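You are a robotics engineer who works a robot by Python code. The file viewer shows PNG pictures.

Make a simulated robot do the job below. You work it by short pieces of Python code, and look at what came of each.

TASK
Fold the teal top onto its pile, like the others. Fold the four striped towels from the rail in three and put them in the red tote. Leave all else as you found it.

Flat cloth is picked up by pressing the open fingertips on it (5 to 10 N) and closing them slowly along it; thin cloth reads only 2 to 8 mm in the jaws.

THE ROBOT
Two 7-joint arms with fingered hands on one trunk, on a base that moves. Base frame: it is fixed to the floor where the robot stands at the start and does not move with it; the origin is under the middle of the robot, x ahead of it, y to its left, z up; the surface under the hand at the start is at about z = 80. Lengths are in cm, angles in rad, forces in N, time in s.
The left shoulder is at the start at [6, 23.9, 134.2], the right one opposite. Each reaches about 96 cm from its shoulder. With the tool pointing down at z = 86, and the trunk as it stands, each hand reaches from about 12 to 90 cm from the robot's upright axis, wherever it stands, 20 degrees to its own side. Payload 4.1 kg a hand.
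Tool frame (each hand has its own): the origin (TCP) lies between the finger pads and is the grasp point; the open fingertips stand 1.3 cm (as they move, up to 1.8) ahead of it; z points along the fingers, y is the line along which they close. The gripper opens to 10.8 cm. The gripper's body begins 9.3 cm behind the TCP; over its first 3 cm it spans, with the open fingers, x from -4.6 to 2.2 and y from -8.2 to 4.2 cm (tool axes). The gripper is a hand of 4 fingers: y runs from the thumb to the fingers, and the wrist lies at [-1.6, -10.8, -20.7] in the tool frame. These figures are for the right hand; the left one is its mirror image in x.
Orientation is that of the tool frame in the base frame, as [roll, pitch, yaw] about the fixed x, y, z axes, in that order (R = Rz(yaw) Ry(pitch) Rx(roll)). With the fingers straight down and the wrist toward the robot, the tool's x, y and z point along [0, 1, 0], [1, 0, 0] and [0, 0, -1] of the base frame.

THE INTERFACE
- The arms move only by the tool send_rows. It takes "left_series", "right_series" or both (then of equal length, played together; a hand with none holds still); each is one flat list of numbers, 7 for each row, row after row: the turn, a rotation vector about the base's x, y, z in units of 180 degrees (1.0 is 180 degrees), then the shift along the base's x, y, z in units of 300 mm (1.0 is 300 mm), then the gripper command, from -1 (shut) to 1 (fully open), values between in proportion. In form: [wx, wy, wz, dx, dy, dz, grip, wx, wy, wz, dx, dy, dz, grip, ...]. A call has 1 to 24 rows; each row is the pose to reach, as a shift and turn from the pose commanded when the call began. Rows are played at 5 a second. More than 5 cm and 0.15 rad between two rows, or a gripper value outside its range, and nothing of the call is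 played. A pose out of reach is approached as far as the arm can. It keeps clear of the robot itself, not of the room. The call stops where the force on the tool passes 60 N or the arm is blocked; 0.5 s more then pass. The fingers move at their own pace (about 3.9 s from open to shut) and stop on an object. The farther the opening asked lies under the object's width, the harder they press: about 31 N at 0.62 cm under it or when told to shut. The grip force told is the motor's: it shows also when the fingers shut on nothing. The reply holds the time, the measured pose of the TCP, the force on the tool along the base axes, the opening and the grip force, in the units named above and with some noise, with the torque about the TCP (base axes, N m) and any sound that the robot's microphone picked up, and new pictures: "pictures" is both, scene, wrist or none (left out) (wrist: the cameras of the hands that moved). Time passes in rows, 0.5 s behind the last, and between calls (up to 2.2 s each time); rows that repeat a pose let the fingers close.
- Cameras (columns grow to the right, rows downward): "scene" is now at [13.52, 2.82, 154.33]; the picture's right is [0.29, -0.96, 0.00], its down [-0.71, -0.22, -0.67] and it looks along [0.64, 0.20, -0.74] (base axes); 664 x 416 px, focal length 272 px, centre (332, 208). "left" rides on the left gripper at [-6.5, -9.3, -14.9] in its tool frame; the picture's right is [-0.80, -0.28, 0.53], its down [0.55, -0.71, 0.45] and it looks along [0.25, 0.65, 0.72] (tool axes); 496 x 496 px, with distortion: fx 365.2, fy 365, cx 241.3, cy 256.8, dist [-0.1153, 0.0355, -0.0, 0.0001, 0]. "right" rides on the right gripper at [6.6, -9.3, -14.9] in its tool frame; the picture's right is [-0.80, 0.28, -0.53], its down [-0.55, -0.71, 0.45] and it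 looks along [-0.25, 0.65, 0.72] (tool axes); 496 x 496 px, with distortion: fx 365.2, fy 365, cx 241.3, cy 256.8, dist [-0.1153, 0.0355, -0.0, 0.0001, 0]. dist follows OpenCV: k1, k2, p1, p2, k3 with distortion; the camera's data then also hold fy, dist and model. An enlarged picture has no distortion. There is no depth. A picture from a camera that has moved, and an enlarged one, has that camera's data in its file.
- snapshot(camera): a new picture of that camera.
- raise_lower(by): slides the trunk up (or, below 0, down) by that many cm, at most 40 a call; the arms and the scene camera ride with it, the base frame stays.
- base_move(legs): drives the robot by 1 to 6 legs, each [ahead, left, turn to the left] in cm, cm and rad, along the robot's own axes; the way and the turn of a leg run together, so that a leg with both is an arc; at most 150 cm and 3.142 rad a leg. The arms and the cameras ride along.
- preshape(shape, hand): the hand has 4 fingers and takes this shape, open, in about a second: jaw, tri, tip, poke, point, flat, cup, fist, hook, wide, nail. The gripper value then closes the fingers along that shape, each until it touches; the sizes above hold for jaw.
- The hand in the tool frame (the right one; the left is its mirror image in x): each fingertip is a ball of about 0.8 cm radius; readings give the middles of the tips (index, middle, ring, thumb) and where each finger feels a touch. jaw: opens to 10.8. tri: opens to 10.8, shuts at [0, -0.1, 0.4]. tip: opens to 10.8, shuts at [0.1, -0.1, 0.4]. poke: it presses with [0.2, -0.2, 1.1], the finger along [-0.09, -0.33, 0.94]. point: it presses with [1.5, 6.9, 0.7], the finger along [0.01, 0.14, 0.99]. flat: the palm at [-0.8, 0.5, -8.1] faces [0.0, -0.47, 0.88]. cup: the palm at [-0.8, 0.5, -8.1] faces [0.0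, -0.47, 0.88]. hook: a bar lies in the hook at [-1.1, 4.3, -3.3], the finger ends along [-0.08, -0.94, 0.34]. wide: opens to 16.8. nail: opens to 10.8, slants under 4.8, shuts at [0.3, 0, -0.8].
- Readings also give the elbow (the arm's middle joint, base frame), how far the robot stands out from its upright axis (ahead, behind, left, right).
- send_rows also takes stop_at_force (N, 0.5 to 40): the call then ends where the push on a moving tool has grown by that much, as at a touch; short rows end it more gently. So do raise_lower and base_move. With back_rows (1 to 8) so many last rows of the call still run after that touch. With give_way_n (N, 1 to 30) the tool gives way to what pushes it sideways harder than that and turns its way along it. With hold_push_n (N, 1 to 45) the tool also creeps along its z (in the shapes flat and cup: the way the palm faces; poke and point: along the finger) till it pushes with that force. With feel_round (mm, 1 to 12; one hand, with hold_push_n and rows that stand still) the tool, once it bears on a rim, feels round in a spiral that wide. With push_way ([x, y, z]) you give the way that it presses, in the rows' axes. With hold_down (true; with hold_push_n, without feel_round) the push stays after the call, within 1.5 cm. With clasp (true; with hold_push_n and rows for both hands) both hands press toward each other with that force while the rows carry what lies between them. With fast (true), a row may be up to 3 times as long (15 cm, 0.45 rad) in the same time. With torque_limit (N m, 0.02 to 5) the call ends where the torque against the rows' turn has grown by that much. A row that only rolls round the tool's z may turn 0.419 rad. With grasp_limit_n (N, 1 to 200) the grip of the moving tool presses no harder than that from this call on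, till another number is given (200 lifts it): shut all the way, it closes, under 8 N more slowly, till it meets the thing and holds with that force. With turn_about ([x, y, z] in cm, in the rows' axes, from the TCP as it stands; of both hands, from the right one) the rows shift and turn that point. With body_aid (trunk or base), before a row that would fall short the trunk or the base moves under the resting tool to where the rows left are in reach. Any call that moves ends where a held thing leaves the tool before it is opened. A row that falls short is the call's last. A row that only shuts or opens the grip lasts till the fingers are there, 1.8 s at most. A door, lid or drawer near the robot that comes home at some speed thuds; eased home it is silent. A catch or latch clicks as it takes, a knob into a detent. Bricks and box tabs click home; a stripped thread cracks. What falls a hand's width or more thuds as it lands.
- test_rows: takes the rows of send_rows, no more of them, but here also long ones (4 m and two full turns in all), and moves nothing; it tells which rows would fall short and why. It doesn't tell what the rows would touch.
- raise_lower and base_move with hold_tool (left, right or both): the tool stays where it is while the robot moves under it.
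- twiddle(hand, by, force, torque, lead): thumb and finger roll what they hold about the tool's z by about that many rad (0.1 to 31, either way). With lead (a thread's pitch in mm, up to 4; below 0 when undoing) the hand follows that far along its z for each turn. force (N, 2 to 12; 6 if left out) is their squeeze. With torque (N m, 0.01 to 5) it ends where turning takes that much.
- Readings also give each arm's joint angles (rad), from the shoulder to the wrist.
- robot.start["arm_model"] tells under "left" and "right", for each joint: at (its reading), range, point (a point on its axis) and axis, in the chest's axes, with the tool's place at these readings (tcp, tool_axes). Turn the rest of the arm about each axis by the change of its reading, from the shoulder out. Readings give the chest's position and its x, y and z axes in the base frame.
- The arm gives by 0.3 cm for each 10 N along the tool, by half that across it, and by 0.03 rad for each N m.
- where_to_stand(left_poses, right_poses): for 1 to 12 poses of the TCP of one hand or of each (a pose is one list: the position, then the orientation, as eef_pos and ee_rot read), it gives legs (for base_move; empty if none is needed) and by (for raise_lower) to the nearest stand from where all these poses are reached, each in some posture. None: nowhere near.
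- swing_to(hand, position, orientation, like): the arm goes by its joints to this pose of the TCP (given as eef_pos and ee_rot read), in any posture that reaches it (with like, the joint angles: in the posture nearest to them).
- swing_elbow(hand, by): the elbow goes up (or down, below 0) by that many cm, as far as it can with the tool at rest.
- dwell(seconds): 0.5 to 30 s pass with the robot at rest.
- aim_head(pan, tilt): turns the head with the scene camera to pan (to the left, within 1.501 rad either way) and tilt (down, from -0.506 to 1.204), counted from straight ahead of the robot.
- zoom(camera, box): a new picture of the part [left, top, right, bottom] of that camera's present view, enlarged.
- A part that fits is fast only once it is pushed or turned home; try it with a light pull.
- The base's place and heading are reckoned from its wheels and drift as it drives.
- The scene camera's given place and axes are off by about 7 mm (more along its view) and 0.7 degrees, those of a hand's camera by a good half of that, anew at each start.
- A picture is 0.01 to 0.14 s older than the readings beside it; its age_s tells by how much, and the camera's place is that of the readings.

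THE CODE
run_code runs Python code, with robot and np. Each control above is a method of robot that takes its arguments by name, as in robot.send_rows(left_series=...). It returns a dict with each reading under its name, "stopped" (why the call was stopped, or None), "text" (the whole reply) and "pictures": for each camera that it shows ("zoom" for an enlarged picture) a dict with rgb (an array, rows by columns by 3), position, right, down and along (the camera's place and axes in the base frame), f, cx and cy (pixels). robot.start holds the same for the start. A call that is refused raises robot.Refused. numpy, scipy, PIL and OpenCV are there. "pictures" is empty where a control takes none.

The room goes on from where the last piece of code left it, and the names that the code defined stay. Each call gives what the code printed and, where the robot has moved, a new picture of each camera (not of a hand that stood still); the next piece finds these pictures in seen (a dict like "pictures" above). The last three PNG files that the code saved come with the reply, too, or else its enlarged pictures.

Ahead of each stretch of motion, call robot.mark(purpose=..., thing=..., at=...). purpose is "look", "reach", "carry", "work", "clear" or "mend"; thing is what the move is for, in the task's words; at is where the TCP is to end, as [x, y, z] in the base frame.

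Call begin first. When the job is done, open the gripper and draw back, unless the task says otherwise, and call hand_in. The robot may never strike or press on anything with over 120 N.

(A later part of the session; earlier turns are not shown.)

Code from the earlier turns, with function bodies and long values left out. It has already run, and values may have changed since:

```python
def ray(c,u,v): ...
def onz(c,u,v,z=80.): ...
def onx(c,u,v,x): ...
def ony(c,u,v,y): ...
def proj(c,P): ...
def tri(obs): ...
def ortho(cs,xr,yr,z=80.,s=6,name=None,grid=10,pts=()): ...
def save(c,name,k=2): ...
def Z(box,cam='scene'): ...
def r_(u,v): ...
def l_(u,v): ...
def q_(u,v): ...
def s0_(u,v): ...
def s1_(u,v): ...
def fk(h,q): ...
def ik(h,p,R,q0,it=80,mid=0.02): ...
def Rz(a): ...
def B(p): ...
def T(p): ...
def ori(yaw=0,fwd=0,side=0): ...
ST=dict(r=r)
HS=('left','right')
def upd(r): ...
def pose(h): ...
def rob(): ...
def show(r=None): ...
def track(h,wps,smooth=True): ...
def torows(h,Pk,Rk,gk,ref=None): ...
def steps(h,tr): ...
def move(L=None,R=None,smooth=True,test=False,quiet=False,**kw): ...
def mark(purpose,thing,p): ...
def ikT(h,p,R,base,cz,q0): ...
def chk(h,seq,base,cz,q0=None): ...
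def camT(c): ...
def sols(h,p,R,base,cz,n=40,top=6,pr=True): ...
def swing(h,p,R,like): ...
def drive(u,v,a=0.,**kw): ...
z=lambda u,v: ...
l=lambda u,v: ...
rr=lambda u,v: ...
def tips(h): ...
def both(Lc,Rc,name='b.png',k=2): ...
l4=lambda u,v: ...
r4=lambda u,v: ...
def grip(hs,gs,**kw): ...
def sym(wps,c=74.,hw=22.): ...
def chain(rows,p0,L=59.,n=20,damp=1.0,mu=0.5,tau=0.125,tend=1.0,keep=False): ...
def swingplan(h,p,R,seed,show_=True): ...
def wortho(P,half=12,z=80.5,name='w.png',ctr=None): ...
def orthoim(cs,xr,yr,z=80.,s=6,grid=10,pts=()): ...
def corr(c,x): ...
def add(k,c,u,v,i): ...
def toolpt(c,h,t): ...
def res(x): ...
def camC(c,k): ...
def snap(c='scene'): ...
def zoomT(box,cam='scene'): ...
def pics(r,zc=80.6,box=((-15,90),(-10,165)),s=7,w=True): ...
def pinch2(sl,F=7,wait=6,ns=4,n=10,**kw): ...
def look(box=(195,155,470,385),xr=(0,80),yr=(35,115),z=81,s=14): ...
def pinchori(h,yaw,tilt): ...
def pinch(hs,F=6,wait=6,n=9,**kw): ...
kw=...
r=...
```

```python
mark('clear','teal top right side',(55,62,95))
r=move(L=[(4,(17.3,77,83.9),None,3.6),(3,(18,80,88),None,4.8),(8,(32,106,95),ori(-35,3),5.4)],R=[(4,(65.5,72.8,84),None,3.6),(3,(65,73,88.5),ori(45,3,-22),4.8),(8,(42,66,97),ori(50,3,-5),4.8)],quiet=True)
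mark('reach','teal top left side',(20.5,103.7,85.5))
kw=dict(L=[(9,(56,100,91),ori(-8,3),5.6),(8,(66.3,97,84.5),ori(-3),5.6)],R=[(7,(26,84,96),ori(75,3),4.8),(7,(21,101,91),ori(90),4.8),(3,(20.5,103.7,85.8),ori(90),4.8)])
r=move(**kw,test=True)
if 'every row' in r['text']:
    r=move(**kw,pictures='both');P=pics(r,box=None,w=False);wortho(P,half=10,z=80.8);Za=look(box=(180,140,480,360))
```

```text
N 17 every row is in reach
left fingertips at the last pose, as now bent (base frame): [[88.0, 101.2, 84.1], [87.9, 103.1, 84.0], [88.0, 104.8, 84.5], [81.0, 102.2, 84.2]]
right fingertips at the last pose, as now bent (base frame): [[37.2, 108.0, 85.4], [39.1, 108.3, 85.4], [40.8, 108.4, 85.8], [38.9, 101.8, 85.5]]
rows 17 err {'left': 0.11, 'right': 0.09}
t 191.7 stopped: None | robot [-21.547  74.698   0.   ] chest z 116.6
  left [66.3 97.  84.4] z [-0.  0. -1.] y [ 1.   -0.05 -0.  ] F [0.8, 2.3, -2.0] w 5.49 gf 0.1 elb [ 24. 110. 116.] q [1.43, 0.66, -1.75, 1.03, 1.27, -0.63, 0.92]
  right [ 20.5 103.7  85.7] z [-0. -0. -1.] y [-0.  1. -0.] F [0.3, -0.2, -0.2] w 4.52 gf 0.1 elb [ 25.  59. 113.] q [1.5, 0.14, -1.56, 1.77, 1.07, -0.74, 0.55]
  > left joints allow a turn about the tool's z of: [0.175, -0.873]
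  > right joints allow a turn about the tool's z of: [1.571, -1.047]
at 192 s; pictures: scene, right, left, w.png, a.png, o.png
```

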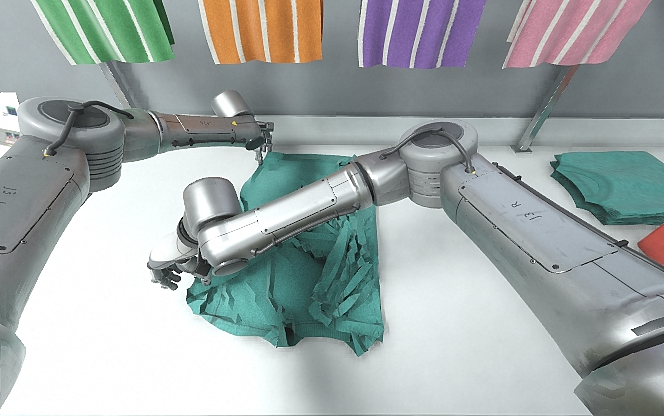

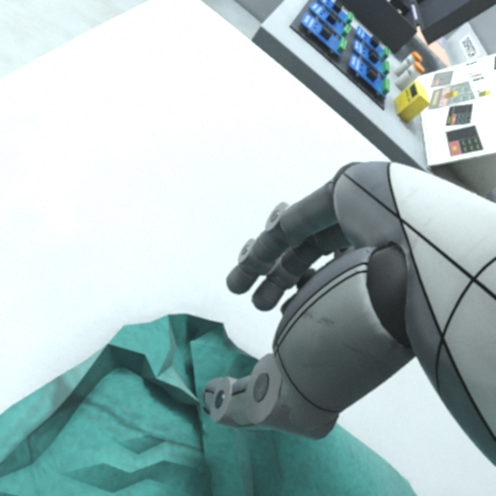

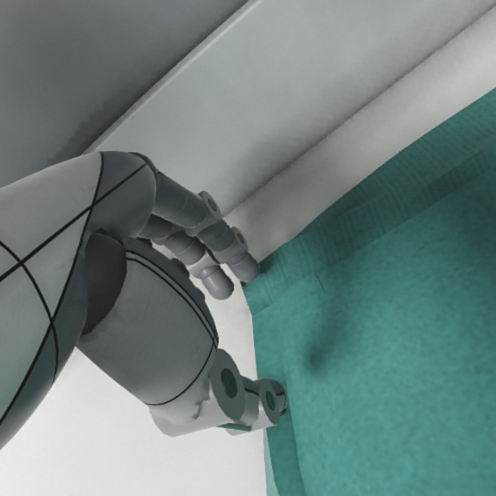

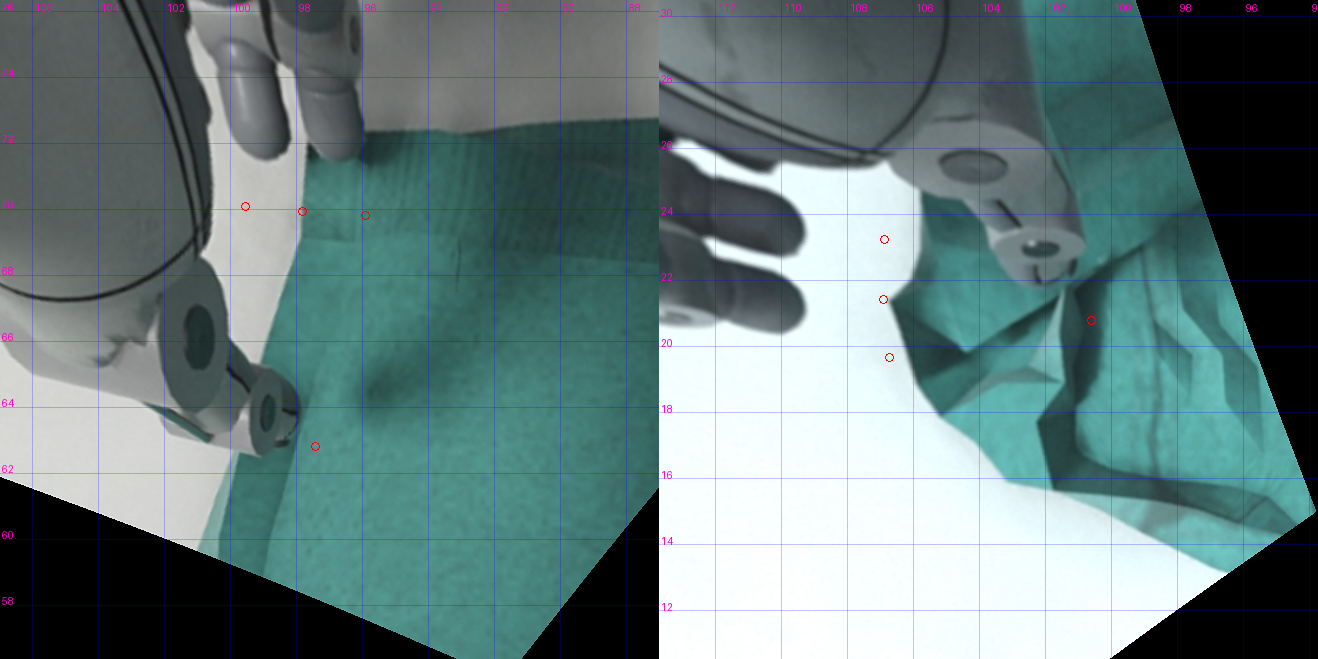

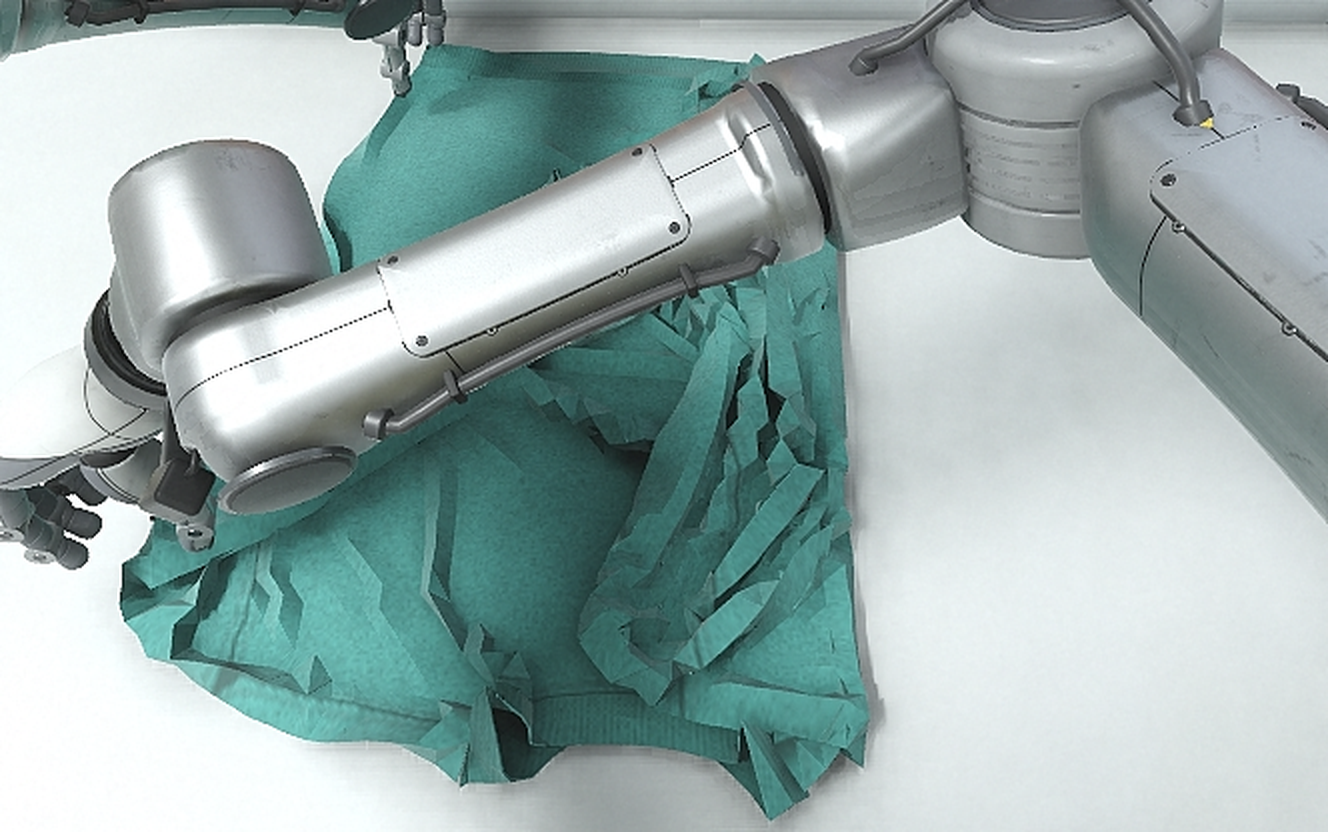

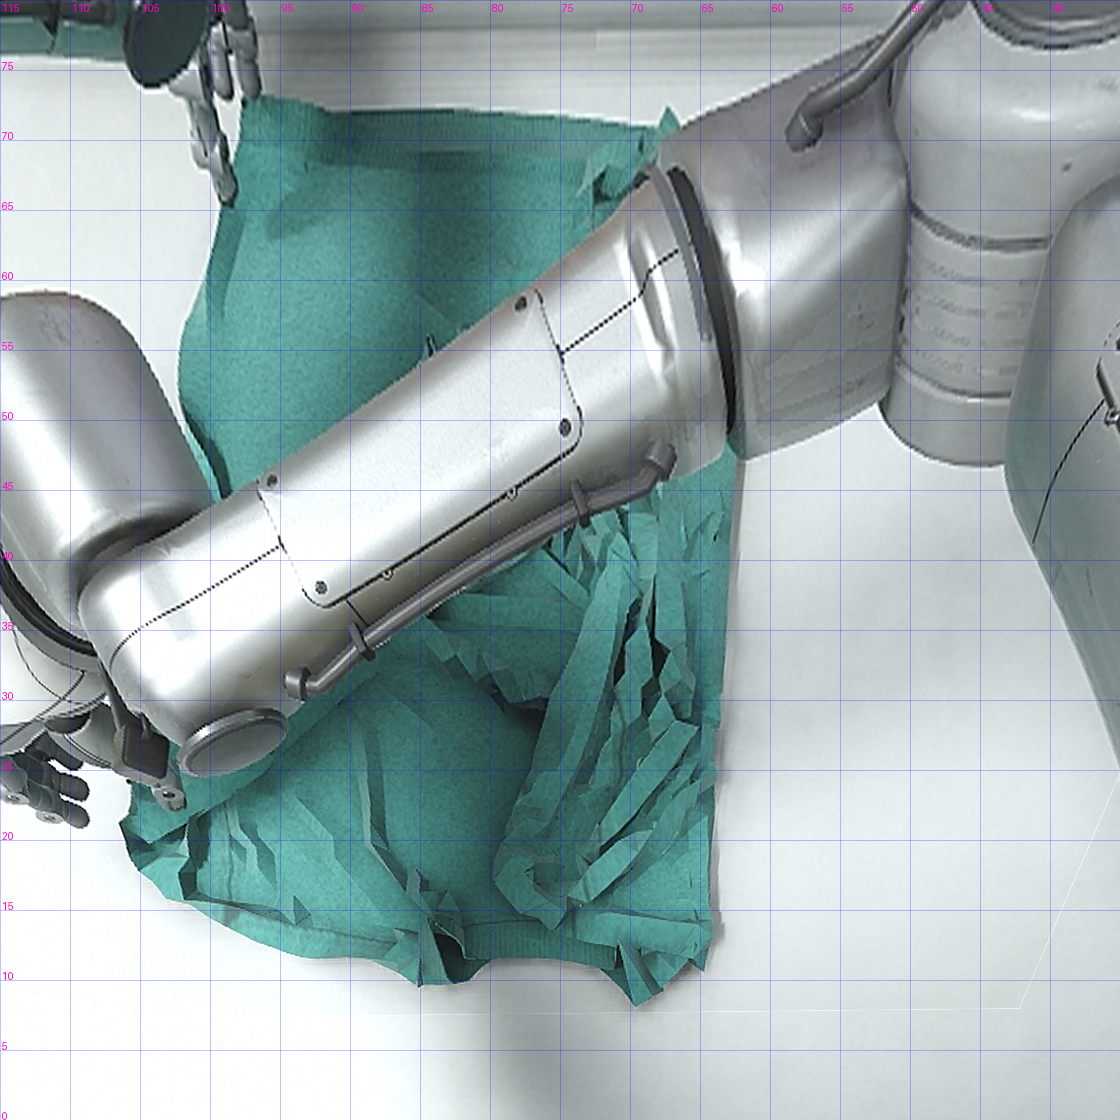

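```python
r=move(L=[(1,(66.2,96.7,82.8),None,None)],R=[(1,(20.4,103.4,83),None,None)],quiet=True)
r=pinch(HS,F=7,wait=7,n=11);print(ST['r']['left_fingertips'],ST['r']['right_fingertips'])
if not r['stopped']:
    mark('work','teal top left side',(66,83,83.8))
    r=move(L=[(3,(66,95.5,85.3),ori(-12,2,5),None),(3,(66,91,87.8),ori(-28,2,13),None)],R=[(3,(19.8,100.5,87),None,None),(3,(19.3,93,90.5),None,None)],pictures='both');P=pics(r,box=None)
```

```text
t 201.6 stopped: None | robot [-21.547  74.698   0.   ] chest z 116.6
  left [66.3 96.5 81.4] z [ 0.01 -0.   -1.  ] y [ 1.   -0.05  0.01] F [0.7, 0.6, 8.6] w 0.27 gf 31.8 elb [ 24. 109. 114.] q [1.38, 0.61, -1.74, 0.97, 1.23, -0.59, 0.92]
  right [ 20.4 103.4  81.1] z [-0.    0.01 -1.  ] y [-0.    1.    0.01] F [0.9, -0.1, 6.4] w 0.49 gf 31.0 elb [ 24.  59. 109.] q [1.4, 0.12, -1.61, 1.72, 0.99, -0.71, 0.53]
  > left_mean force: [1.1, 1.36, 5.94]
  > right_mean force: [0.64, -0.24, 5.42]
  > right_touch: [[1.08, 1.02, 1.18], -, -, -]
  > left joints allow a turn about the tool's z of: [0.175, -0.698]
  > right joints allow a turn about the tool's z of: [1.571, -1.047]
[[-0.66, 1.13, 0.45], [1.06, 0.62, 0.31], [2.73, 0.34, 0.07], [-0.24, -0.31, 0.03]] [[1.41, 0.89, 0.3], [-0.95, 0.85, 0.31], [-2.81, 0.63, -0.02], [0.26, -0.09, -0.13]]
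rows 6 err {'left': 0.55, 'right': 0.38}
t 204.1 stopped: None | robot [-21.547  74.698   0.   ] chest z 116.7
  left [66.  91.1 87.3] z [ 0.13  0.18 -0.97] y [ 0.89 -0.46  0.03] F [0.9, 1.9, -0.4] w 0.0 gf 30.7 elb [ 25. 108. 118.] q [1.5, 0.64, -1.8, 1.14, 1.2, -0.56, 0.62]
  right [19.3 93.  90.1] z [-0.01  0.   -1.  ] y [-0.  1.  0.] F [0.4, -1.0, 0.4] w 0.14 gf 31.2 elb [ 26.  48. 116.] q [1.47, 0.43, -1.52, 2.13, 1.03, -0.81, 0.6]
  > left joints allow a turn about the tool's z of: [0.0, -1.396]
  > right joints allow a turn about the tool's z of: [2.094, -1.745]
at 204 s; pictures: scene, right, left, b.png
```

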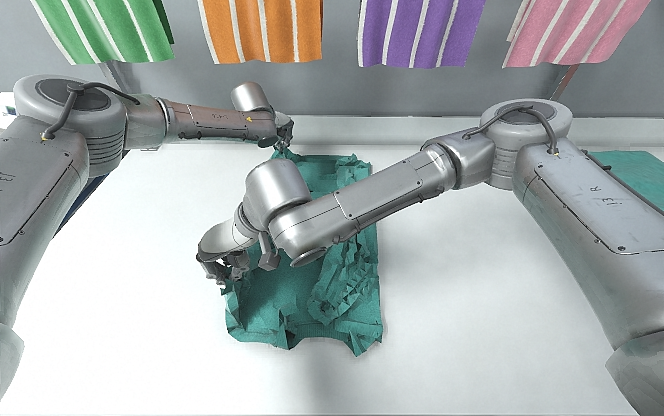

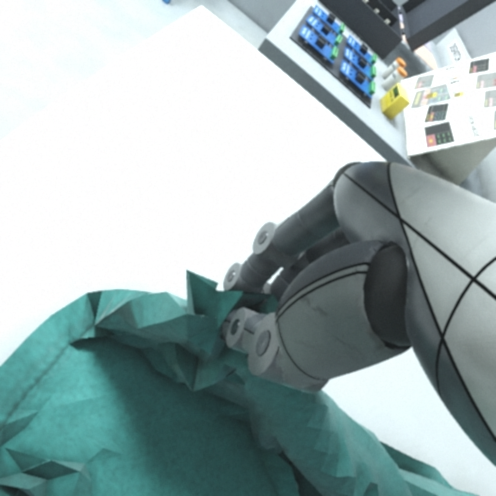

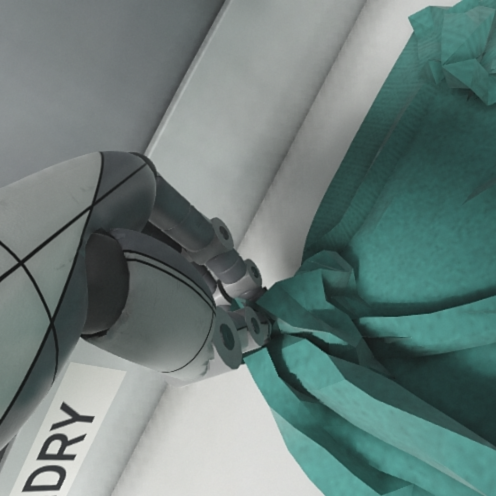

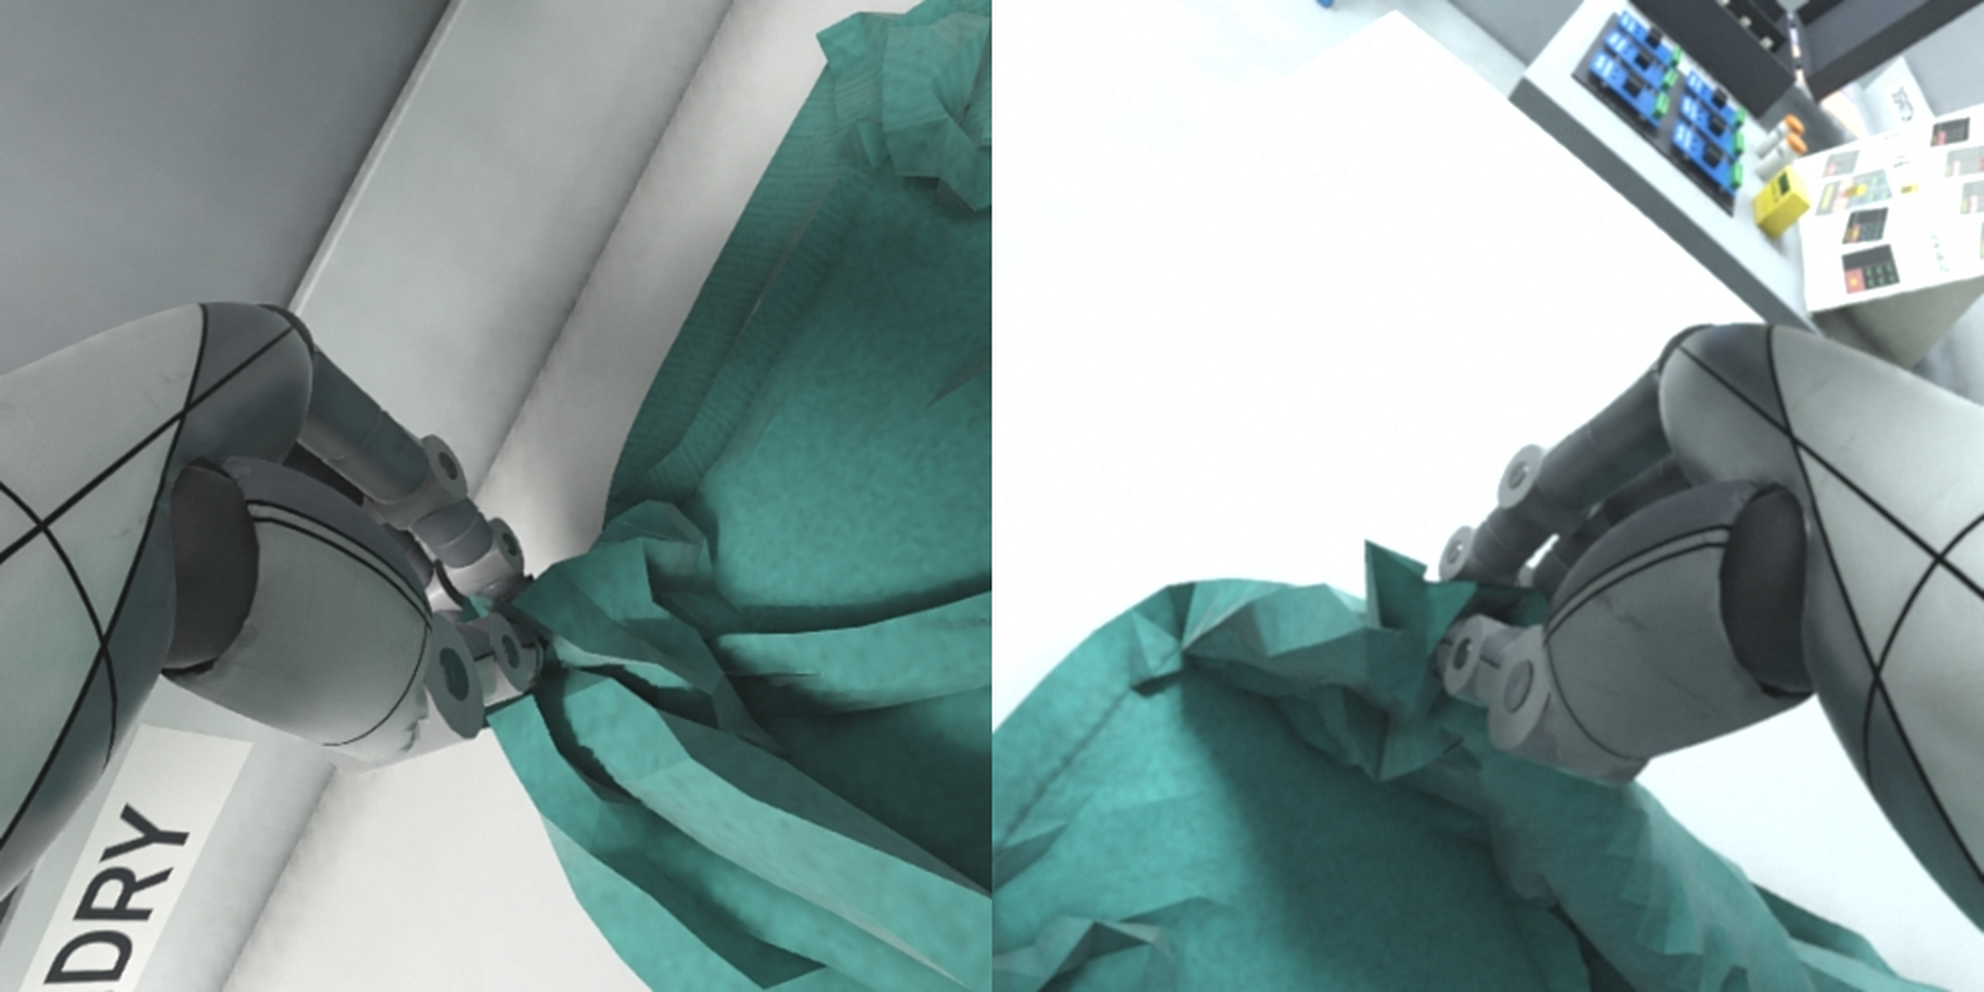

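```python
r=move(L=[(3,(66,86.3,87.3),ori(-42,0,20),None),(3,(66,82,84),ori(-50,0,25),None)],R=[(3,(19,86.3,91),None,None),(3,(18.8,80.5,85.5),None,None)],pictures='both');P=pics(r,box=None);Za=look(box=(180,140,480,360))
```

```text
rows 6 err {'left': 0.04, 'right': 0.09}
t 207.2 stopped: None | robot [-21.547  74.698   0.   ] chest z 116.83
  left [66. 82. 84.] z [ 0.33  0.28 -0.9 ] y [ 0.64 -0.77 -0.  ] F [1.3, 1.6, -0.5] w 0.0 gf 31.2 elb [ 25. 103. 115.] q [1.47, 0.48, -1.82, 1.06, 1.07, -0.46, 0.37]
  right [18.8 80.6 85.6] z [-0. -0. -1.] y [-0.  1. -0.] F [0.8, -0.6, -0.5] w 0.12 gf 31.1 elb [ 23.  36. 113.] q [1.31, 0.72, -1.61, 2.33, 0.89, -0.76, 0.51]
  > left joints allow a turn about the tool's z of: [0.0, -1.571]
  > right joints allow a turn about the tool's z of: [2.094, -0.349]
at 207 s; pictures: scene, right, left, b.png, a.png, o.png
```

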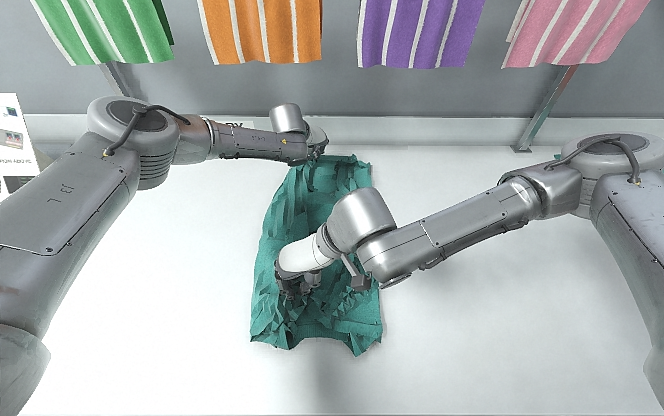

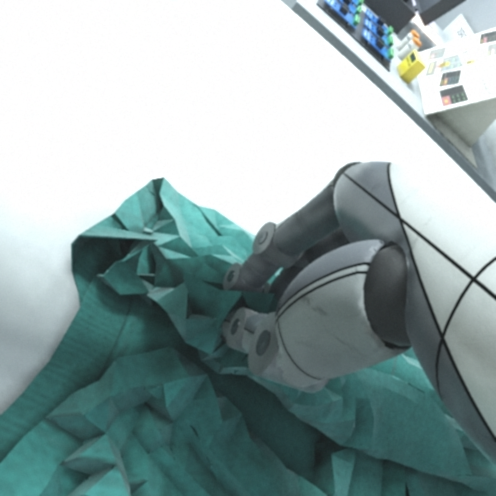

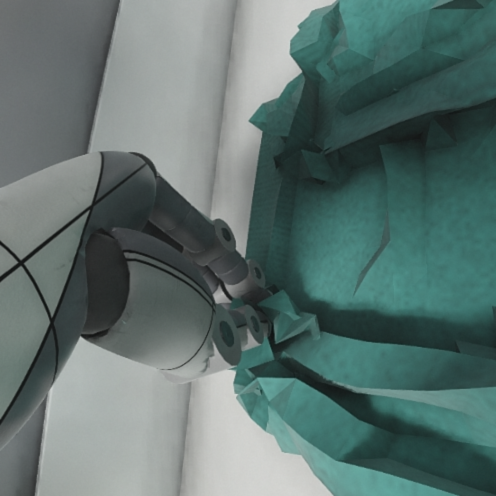

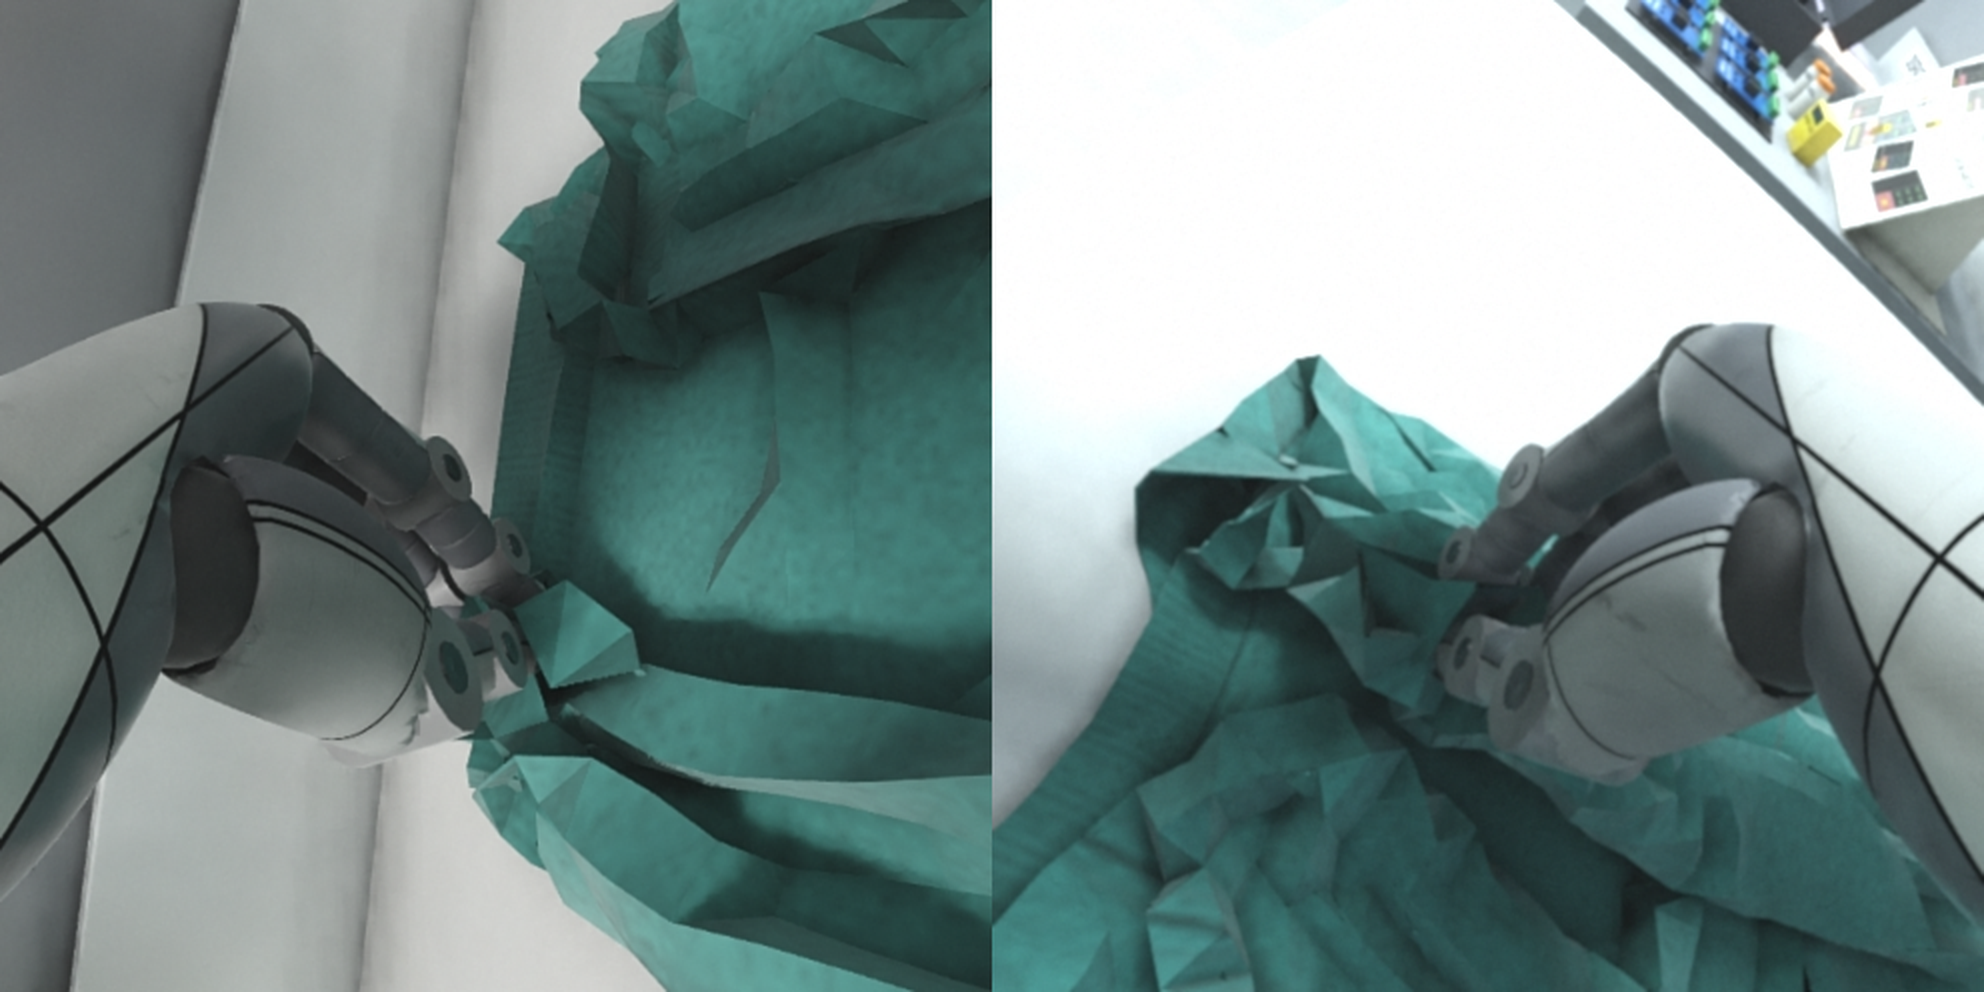

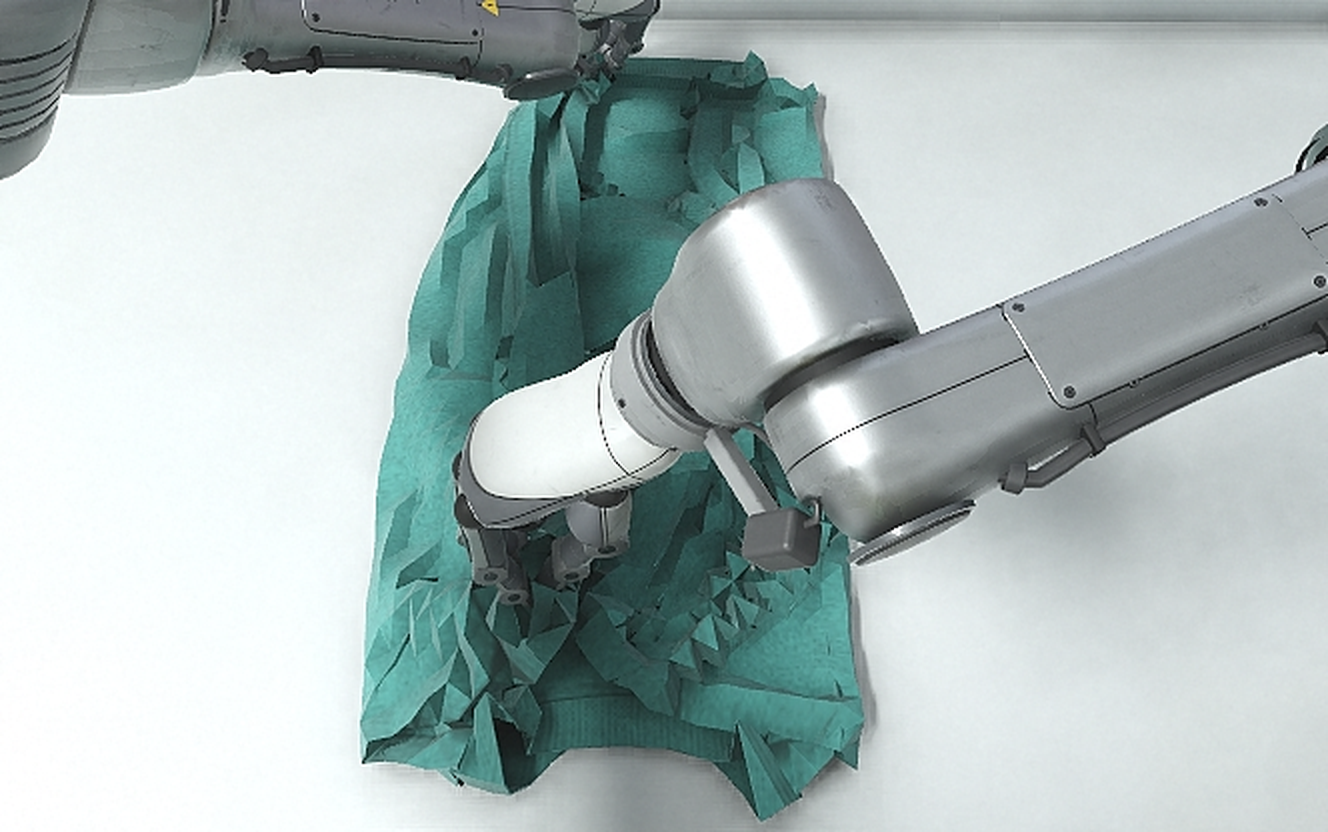

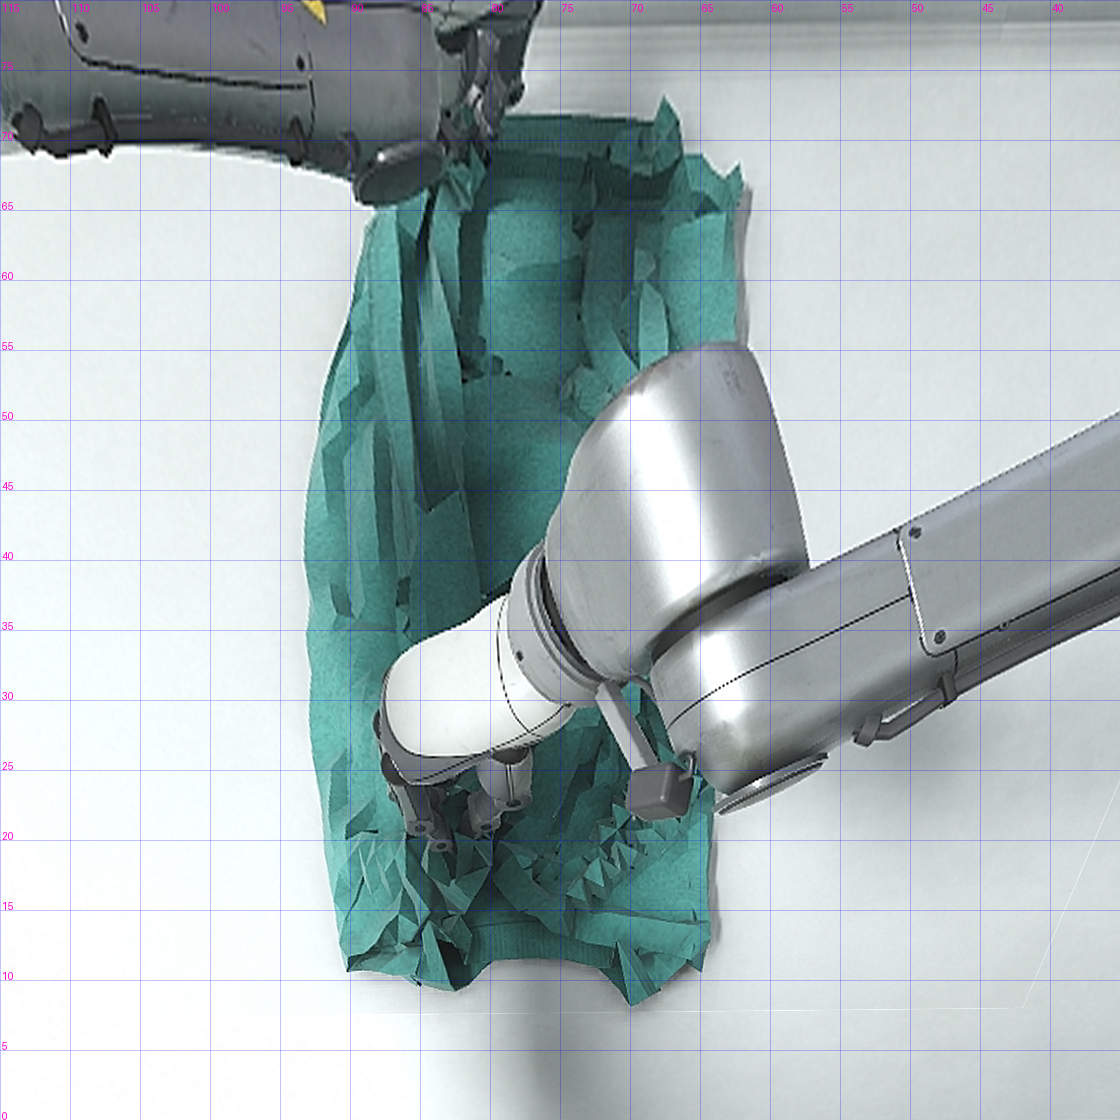

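```python
r=move(L=[(3,(66,81.7,83.5),None,None)],R=[(3,(17.6,80.2,84.2),None,None)],quiet=True)
mark('clear','teal top left side',(45,100,98))
r=move(L=[(4,(66.6,81,83.9),None,3.6),(3,(66,81,89),ori(-45,3,22),4.8),(9,(38,102,99),ori(-25,3,0),5.6)],R=[(4,(17.6,79.3,84.6),None,3.6),(3,(18,77,89),None,4.8),(9,(27,50,99),ori(40,0),5.6)],quiet=True)
r=upd(robot.raise_lower(by=8));show(r)
Za=look(box=(200,160,470,390))
```

```text
t 214.7 stopped: None | robot [-21.547  74.698   0.   ] chest z 124.8
  left [ 38.  102.1 106.9] z [ 0.05 -0.02 -1.  ] y [ 0.9  -0.42  0.05] F [0.7, 0.2, -0.4] w 5.49 gf 0.1 elb [  4. 132. 136.] q [1.52, 1.52, -1.7, 2.28, 0.99, -0.67, 0.97]
  right [ 27.1  50.  106.9] z [ 0. -0. -1.] y [ 0.77  0.64 -0.  ] F [-0.3, -0.8, -1.0] w 5.46 gf 0.1 elb [ -0.  19. 144.] q [2.18, 1.56, -2.52, 2.51, 0.84, -0.43, 0.99]
at 215 s; pictures: scene, right, left, a.png, o.png
```

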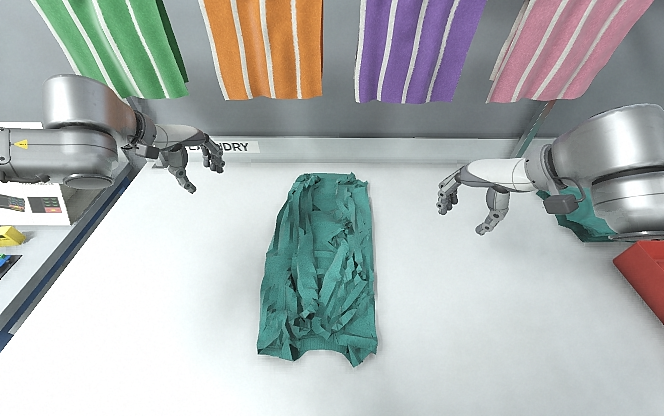

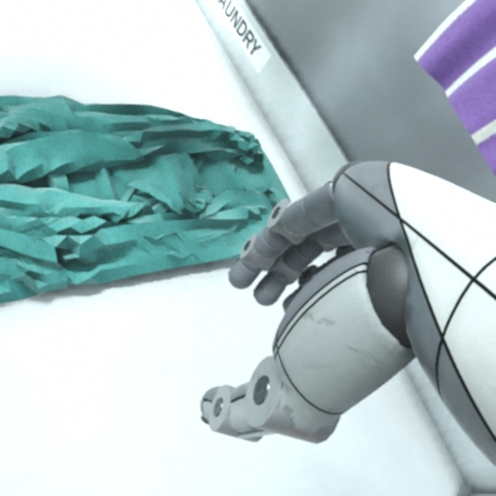

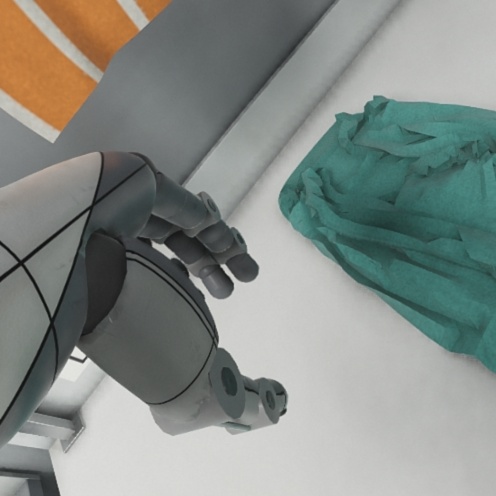

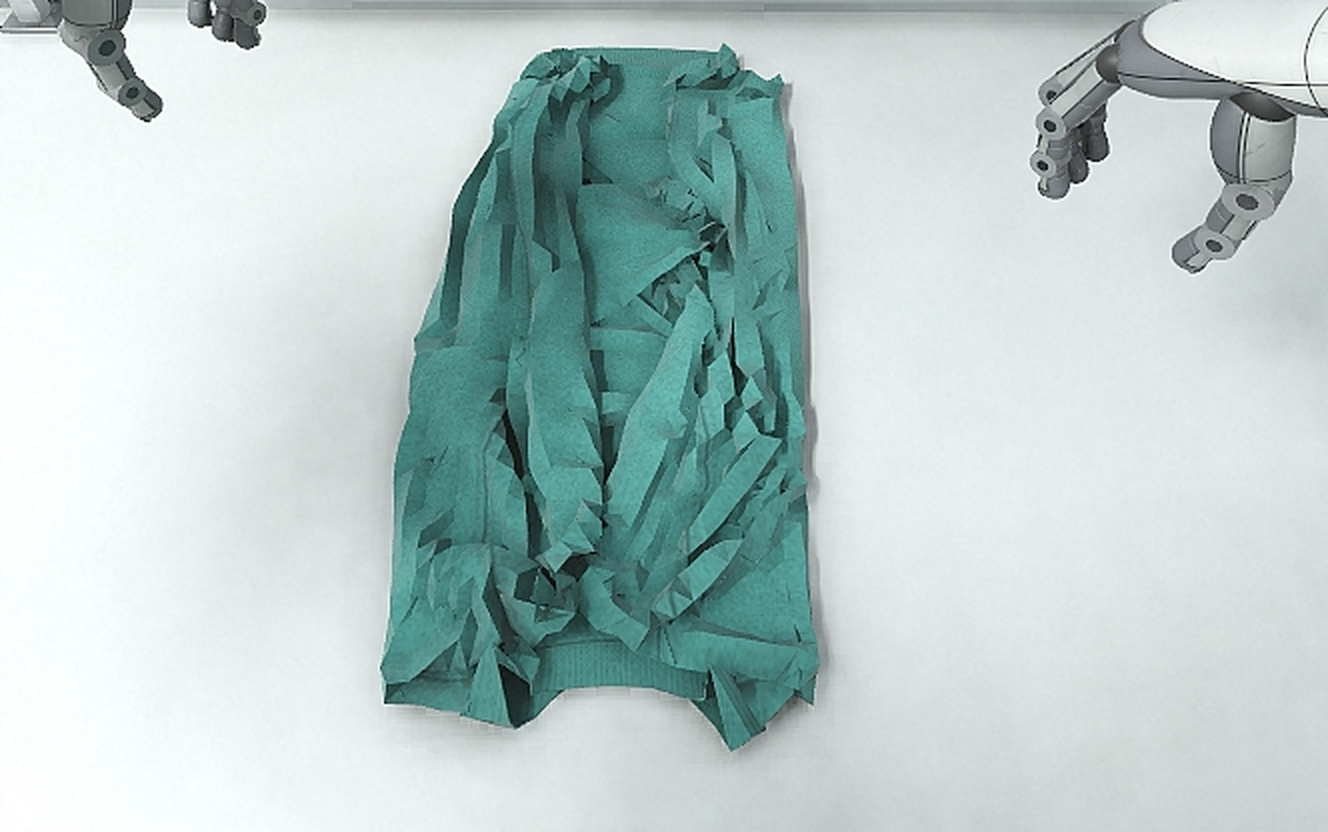

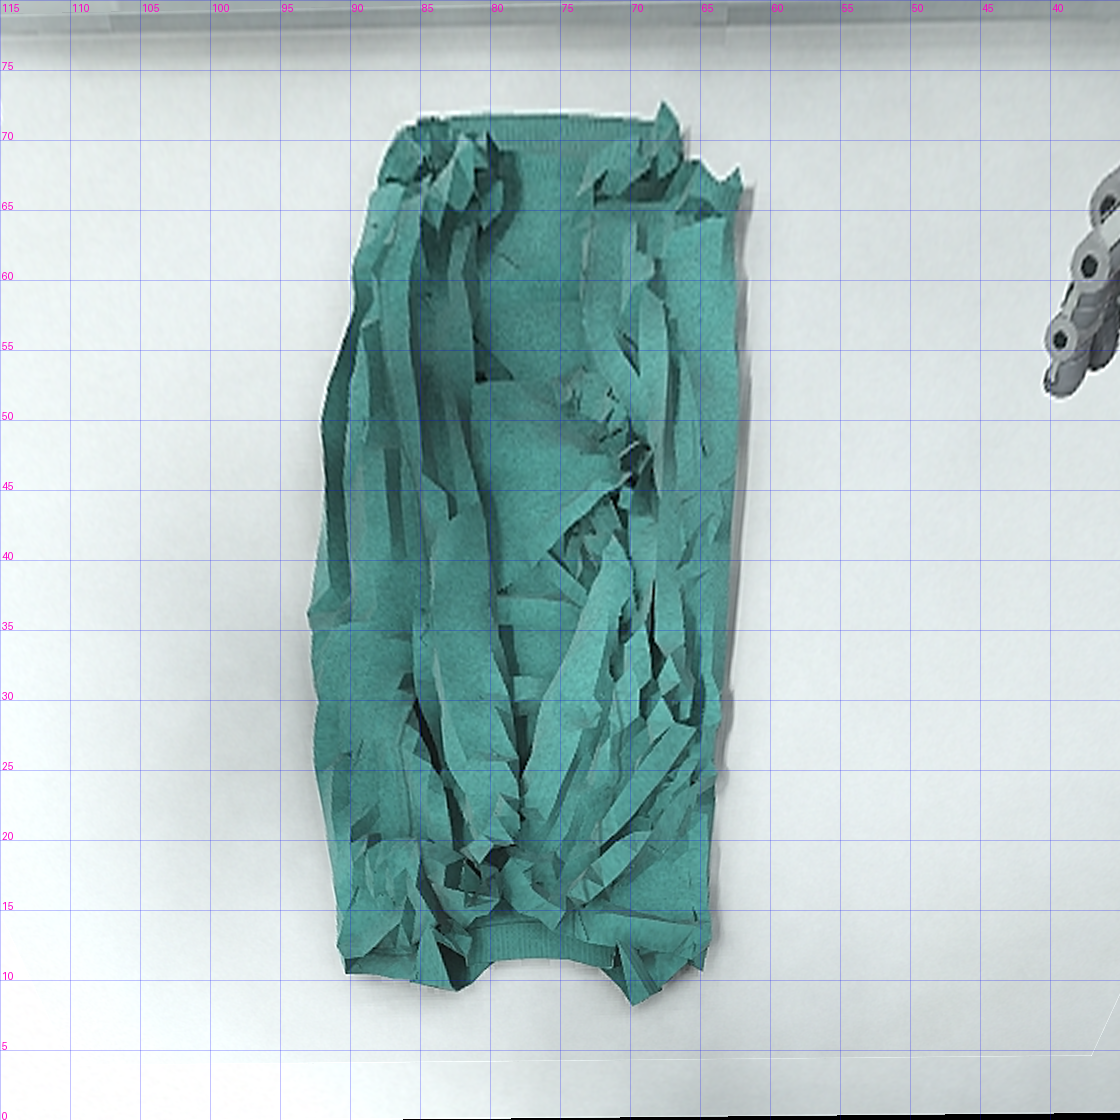

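```python
b=rob()
for h,v,s in(('right',67.5,1),('left',87,-1)):
    chk(h,[((20,v-6*s,94),ori(25*s)),((13.3,v,84),ori(15*s)),((13.3,v,81.3),ori(15*s)),((20,v,94),ori(15*s,10)),((38,v,104),ori(12*s,30)),((56,v,97),ori(10*s,35)),((70,v,87),ori(10*s,35))],b,124.8)
```

```text
right [20. 62. 94.] err 7.9 0.18 margin 0.03 q [0.61, 1.01, -1.18, 2.48, 0.32, -1.48, 1.2] elb [  6.  22. 108.] wr [ 15.  54. 111.]
  right [13. 68. 84.] err 0.0 0.00 margin 0.05 q [0.24, 0.58, -1.29, 2.46, -0.21, -1.69, 1.13] elb [-4. 33. 92.] wr [  3.  63. 105.]
  right [13. 68. 81.] err 0.0 0.00 margin 0.13 q [0.07, 0.5, -1.16, 2.38, -0.28, -1.58, 0.96] elb [-10.  35.  90.] wr [  3.  63. 102.]
  right [20. 68. 94.] err 1.3 0.04 margin 0.03 q [0.08, 0.16, -0.83, 2.48, -0.3, -1.77, 0.49] elb [-9. 47. 87.] wr [  7.  63. 112.]
  right [ 38.  68. 104.] err 0.0 0.00 margin 0.25 q [0.43, 0.27, -0.63, 2.27, -0.19, -1.46, 0.64] elb [ 5. 44. 92.] wr [ 19.  62. 117.]
  right [56. 68. 97.] err 0.0 0.00 margin 0.69 q [0.6, 0.29, -0.62, 1.6, -0.22, -0.89, 0.83] elb [10. 44. 96.] wr [ 36.  62. 108.]
  right [70. 68. 87.] err 0.0 0.00 margin 0.44 q [0.89, 0.04, -0.33, 0.52, -0.7, -0.18, 1.13] elb [ 18.  55. 103.] wr [50. 62. 98.]
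  left [20 93 94] err 9.1 0.19 margin 0.03 q [0.53, 1.22, -1.12, 2.48, 0.35, -1.28, 1.17] elb [  1. 132. 113.] wr [ 15. 102. 111.]
  left [13. 87. 84.] err 1.1 0.03 margin 0.03 q [-0.04, 0.55, -0.98, 2.48, -0.21, -1.57, 0.8] elb [-15. 116.  91.] wr [  4.  91. 104.]
  left [13. 87. 81.] err 0.0 0.00 margin 0.07 q [-0.08, 0.56, -0.98, 2.44, -0.23, -1.47, 0.8] elb [-16. 117.  91.] wr [  3.  91. 102.]
  left [20 87 94] err 4.6 0.13 margin 0.03 q [0.05, 0.31, -0.73, 2.48, -0.16, -1.72, 0.51] elb [-10. 108.  88.] wr [  9.  91. 110.]
  left [ 38  87 104] err 0.0 0.00 margin 0.18 q [0.39, 0.4, -0.56, 2.33, -0.07, -1.4, 0.65] elb [  3. 111.  93.] wr [ 19.  93. 117.]
  left [56 87 97] err 0.0 0.00 margin 0.77 q [0.55, 0.37, -0.56, 1.65, -0.14, -0.85, 0.77] elb [  9. 109.  96.] wr [ 36.  92. 108.]
  left [70 87 87] err 0.0 0.00 margin 0.53 q [0.84, 0.13, -0.39, 0.65, -0.38, -0.21, 0.89] elb [ 17.  98. 102.] wr [50. 92. 98.]
at 215 s; pictures: none, as the robot has not moved
```

```python
mark('reach','teal top shoulders',(13.3,67.3,85.5))
r=drive(-32.5,76.5,0)
kw=dict(L=[(7,(17,92,93),ori(-20),5.6),(4,(13.1,87.3,85.5),ori(-14),5.6)],R=[(7,(15,63,93),ori(24),5.6),(4,(12.9,67.3,85.5),ori(14),5.6)])
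r=move(**kw,test=True)
if 'every row' in r['text']:
    r=move(**kw,pictures='both');P=pics(r,box=None,w=False);wortho(P,half=10,z=80.8)
```

```text
t 216.6 stopped: None | robot [-3.3023e+01  7.6443e+01 -5.0000e-03] chest z 124.79
  left [ 26.9 103.7 107. ] z [ 0.04 -0.02 -1.  ] y [ 0.9  -0.43  0.05] F [0.1, 2.0, -1.2] w 5.51 gf 0.2 elb [ -7. 133. 136.] q [1.53, 1.52, -1.7, 2.28, 0.99, -0.67, 0.97]
  right [ 15.8  51.7 106.9] z [ 0. -0. -1.] y [ 0.77  0.64 -0.  ] F [1.4, -0.8, -1.0] w 5.47 gf 0.1 elb [-12.  21. 144.] q [2.18, 1.56, -2.52, 2.51, 0.84, -0.43, 0.99]
N 11 every row is in reach
left fingertips at the last pose, as now bent (base frame): [[35.7, 86.6, 85.1], [35.9, 88.3, 85.1], [36.3, 90.2, 85.5], [28.8, 88.9, 85.2]]
right fingertips at the last pose, as now bent (base frame): [[36.6, 70.0, 85.1], [37.2, 68.2, 85.1], [37.9, 66.6, 85.6], [30.3, 66.6, 85.2]]
rows 11 err {'left': 0.11, 'right': 0.15}
t 219.9 stopped: None | robot [-3.3013e+01  7.6442e+01 -5.0000e-03] chest z 124.74
  left [13.1 87.3 85.6] z [ 0. -0. -1.] y [ 0.97 -0.24  0.  ] F [1.0, 0.8, -1.5] w 5.51 gf 0.1 elb [  3. 124. 114.] q [1.0, 0.93, -1.77, 2.39, 0.12, -1.34, 1.76]
  right [12.8 67.3 85.6] z [-0. -0. -1.] y [ 0.97  0.24 -0.  ] F [-0.8, -0.2, 1.5] w 5.47 gf 0.1 elb [ 10.  34. 122.] q [1.34, 0.82, -2.12, 2.37, 0.13, -1.28, 2.1]
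  > left joints allow a turn about the tool's z of: [4.538, -1.222]
  > right joints allow a turn about the tool's z of: [1.222, -6.283]
at 220 s; pictures: scene, right, left, w.png
```

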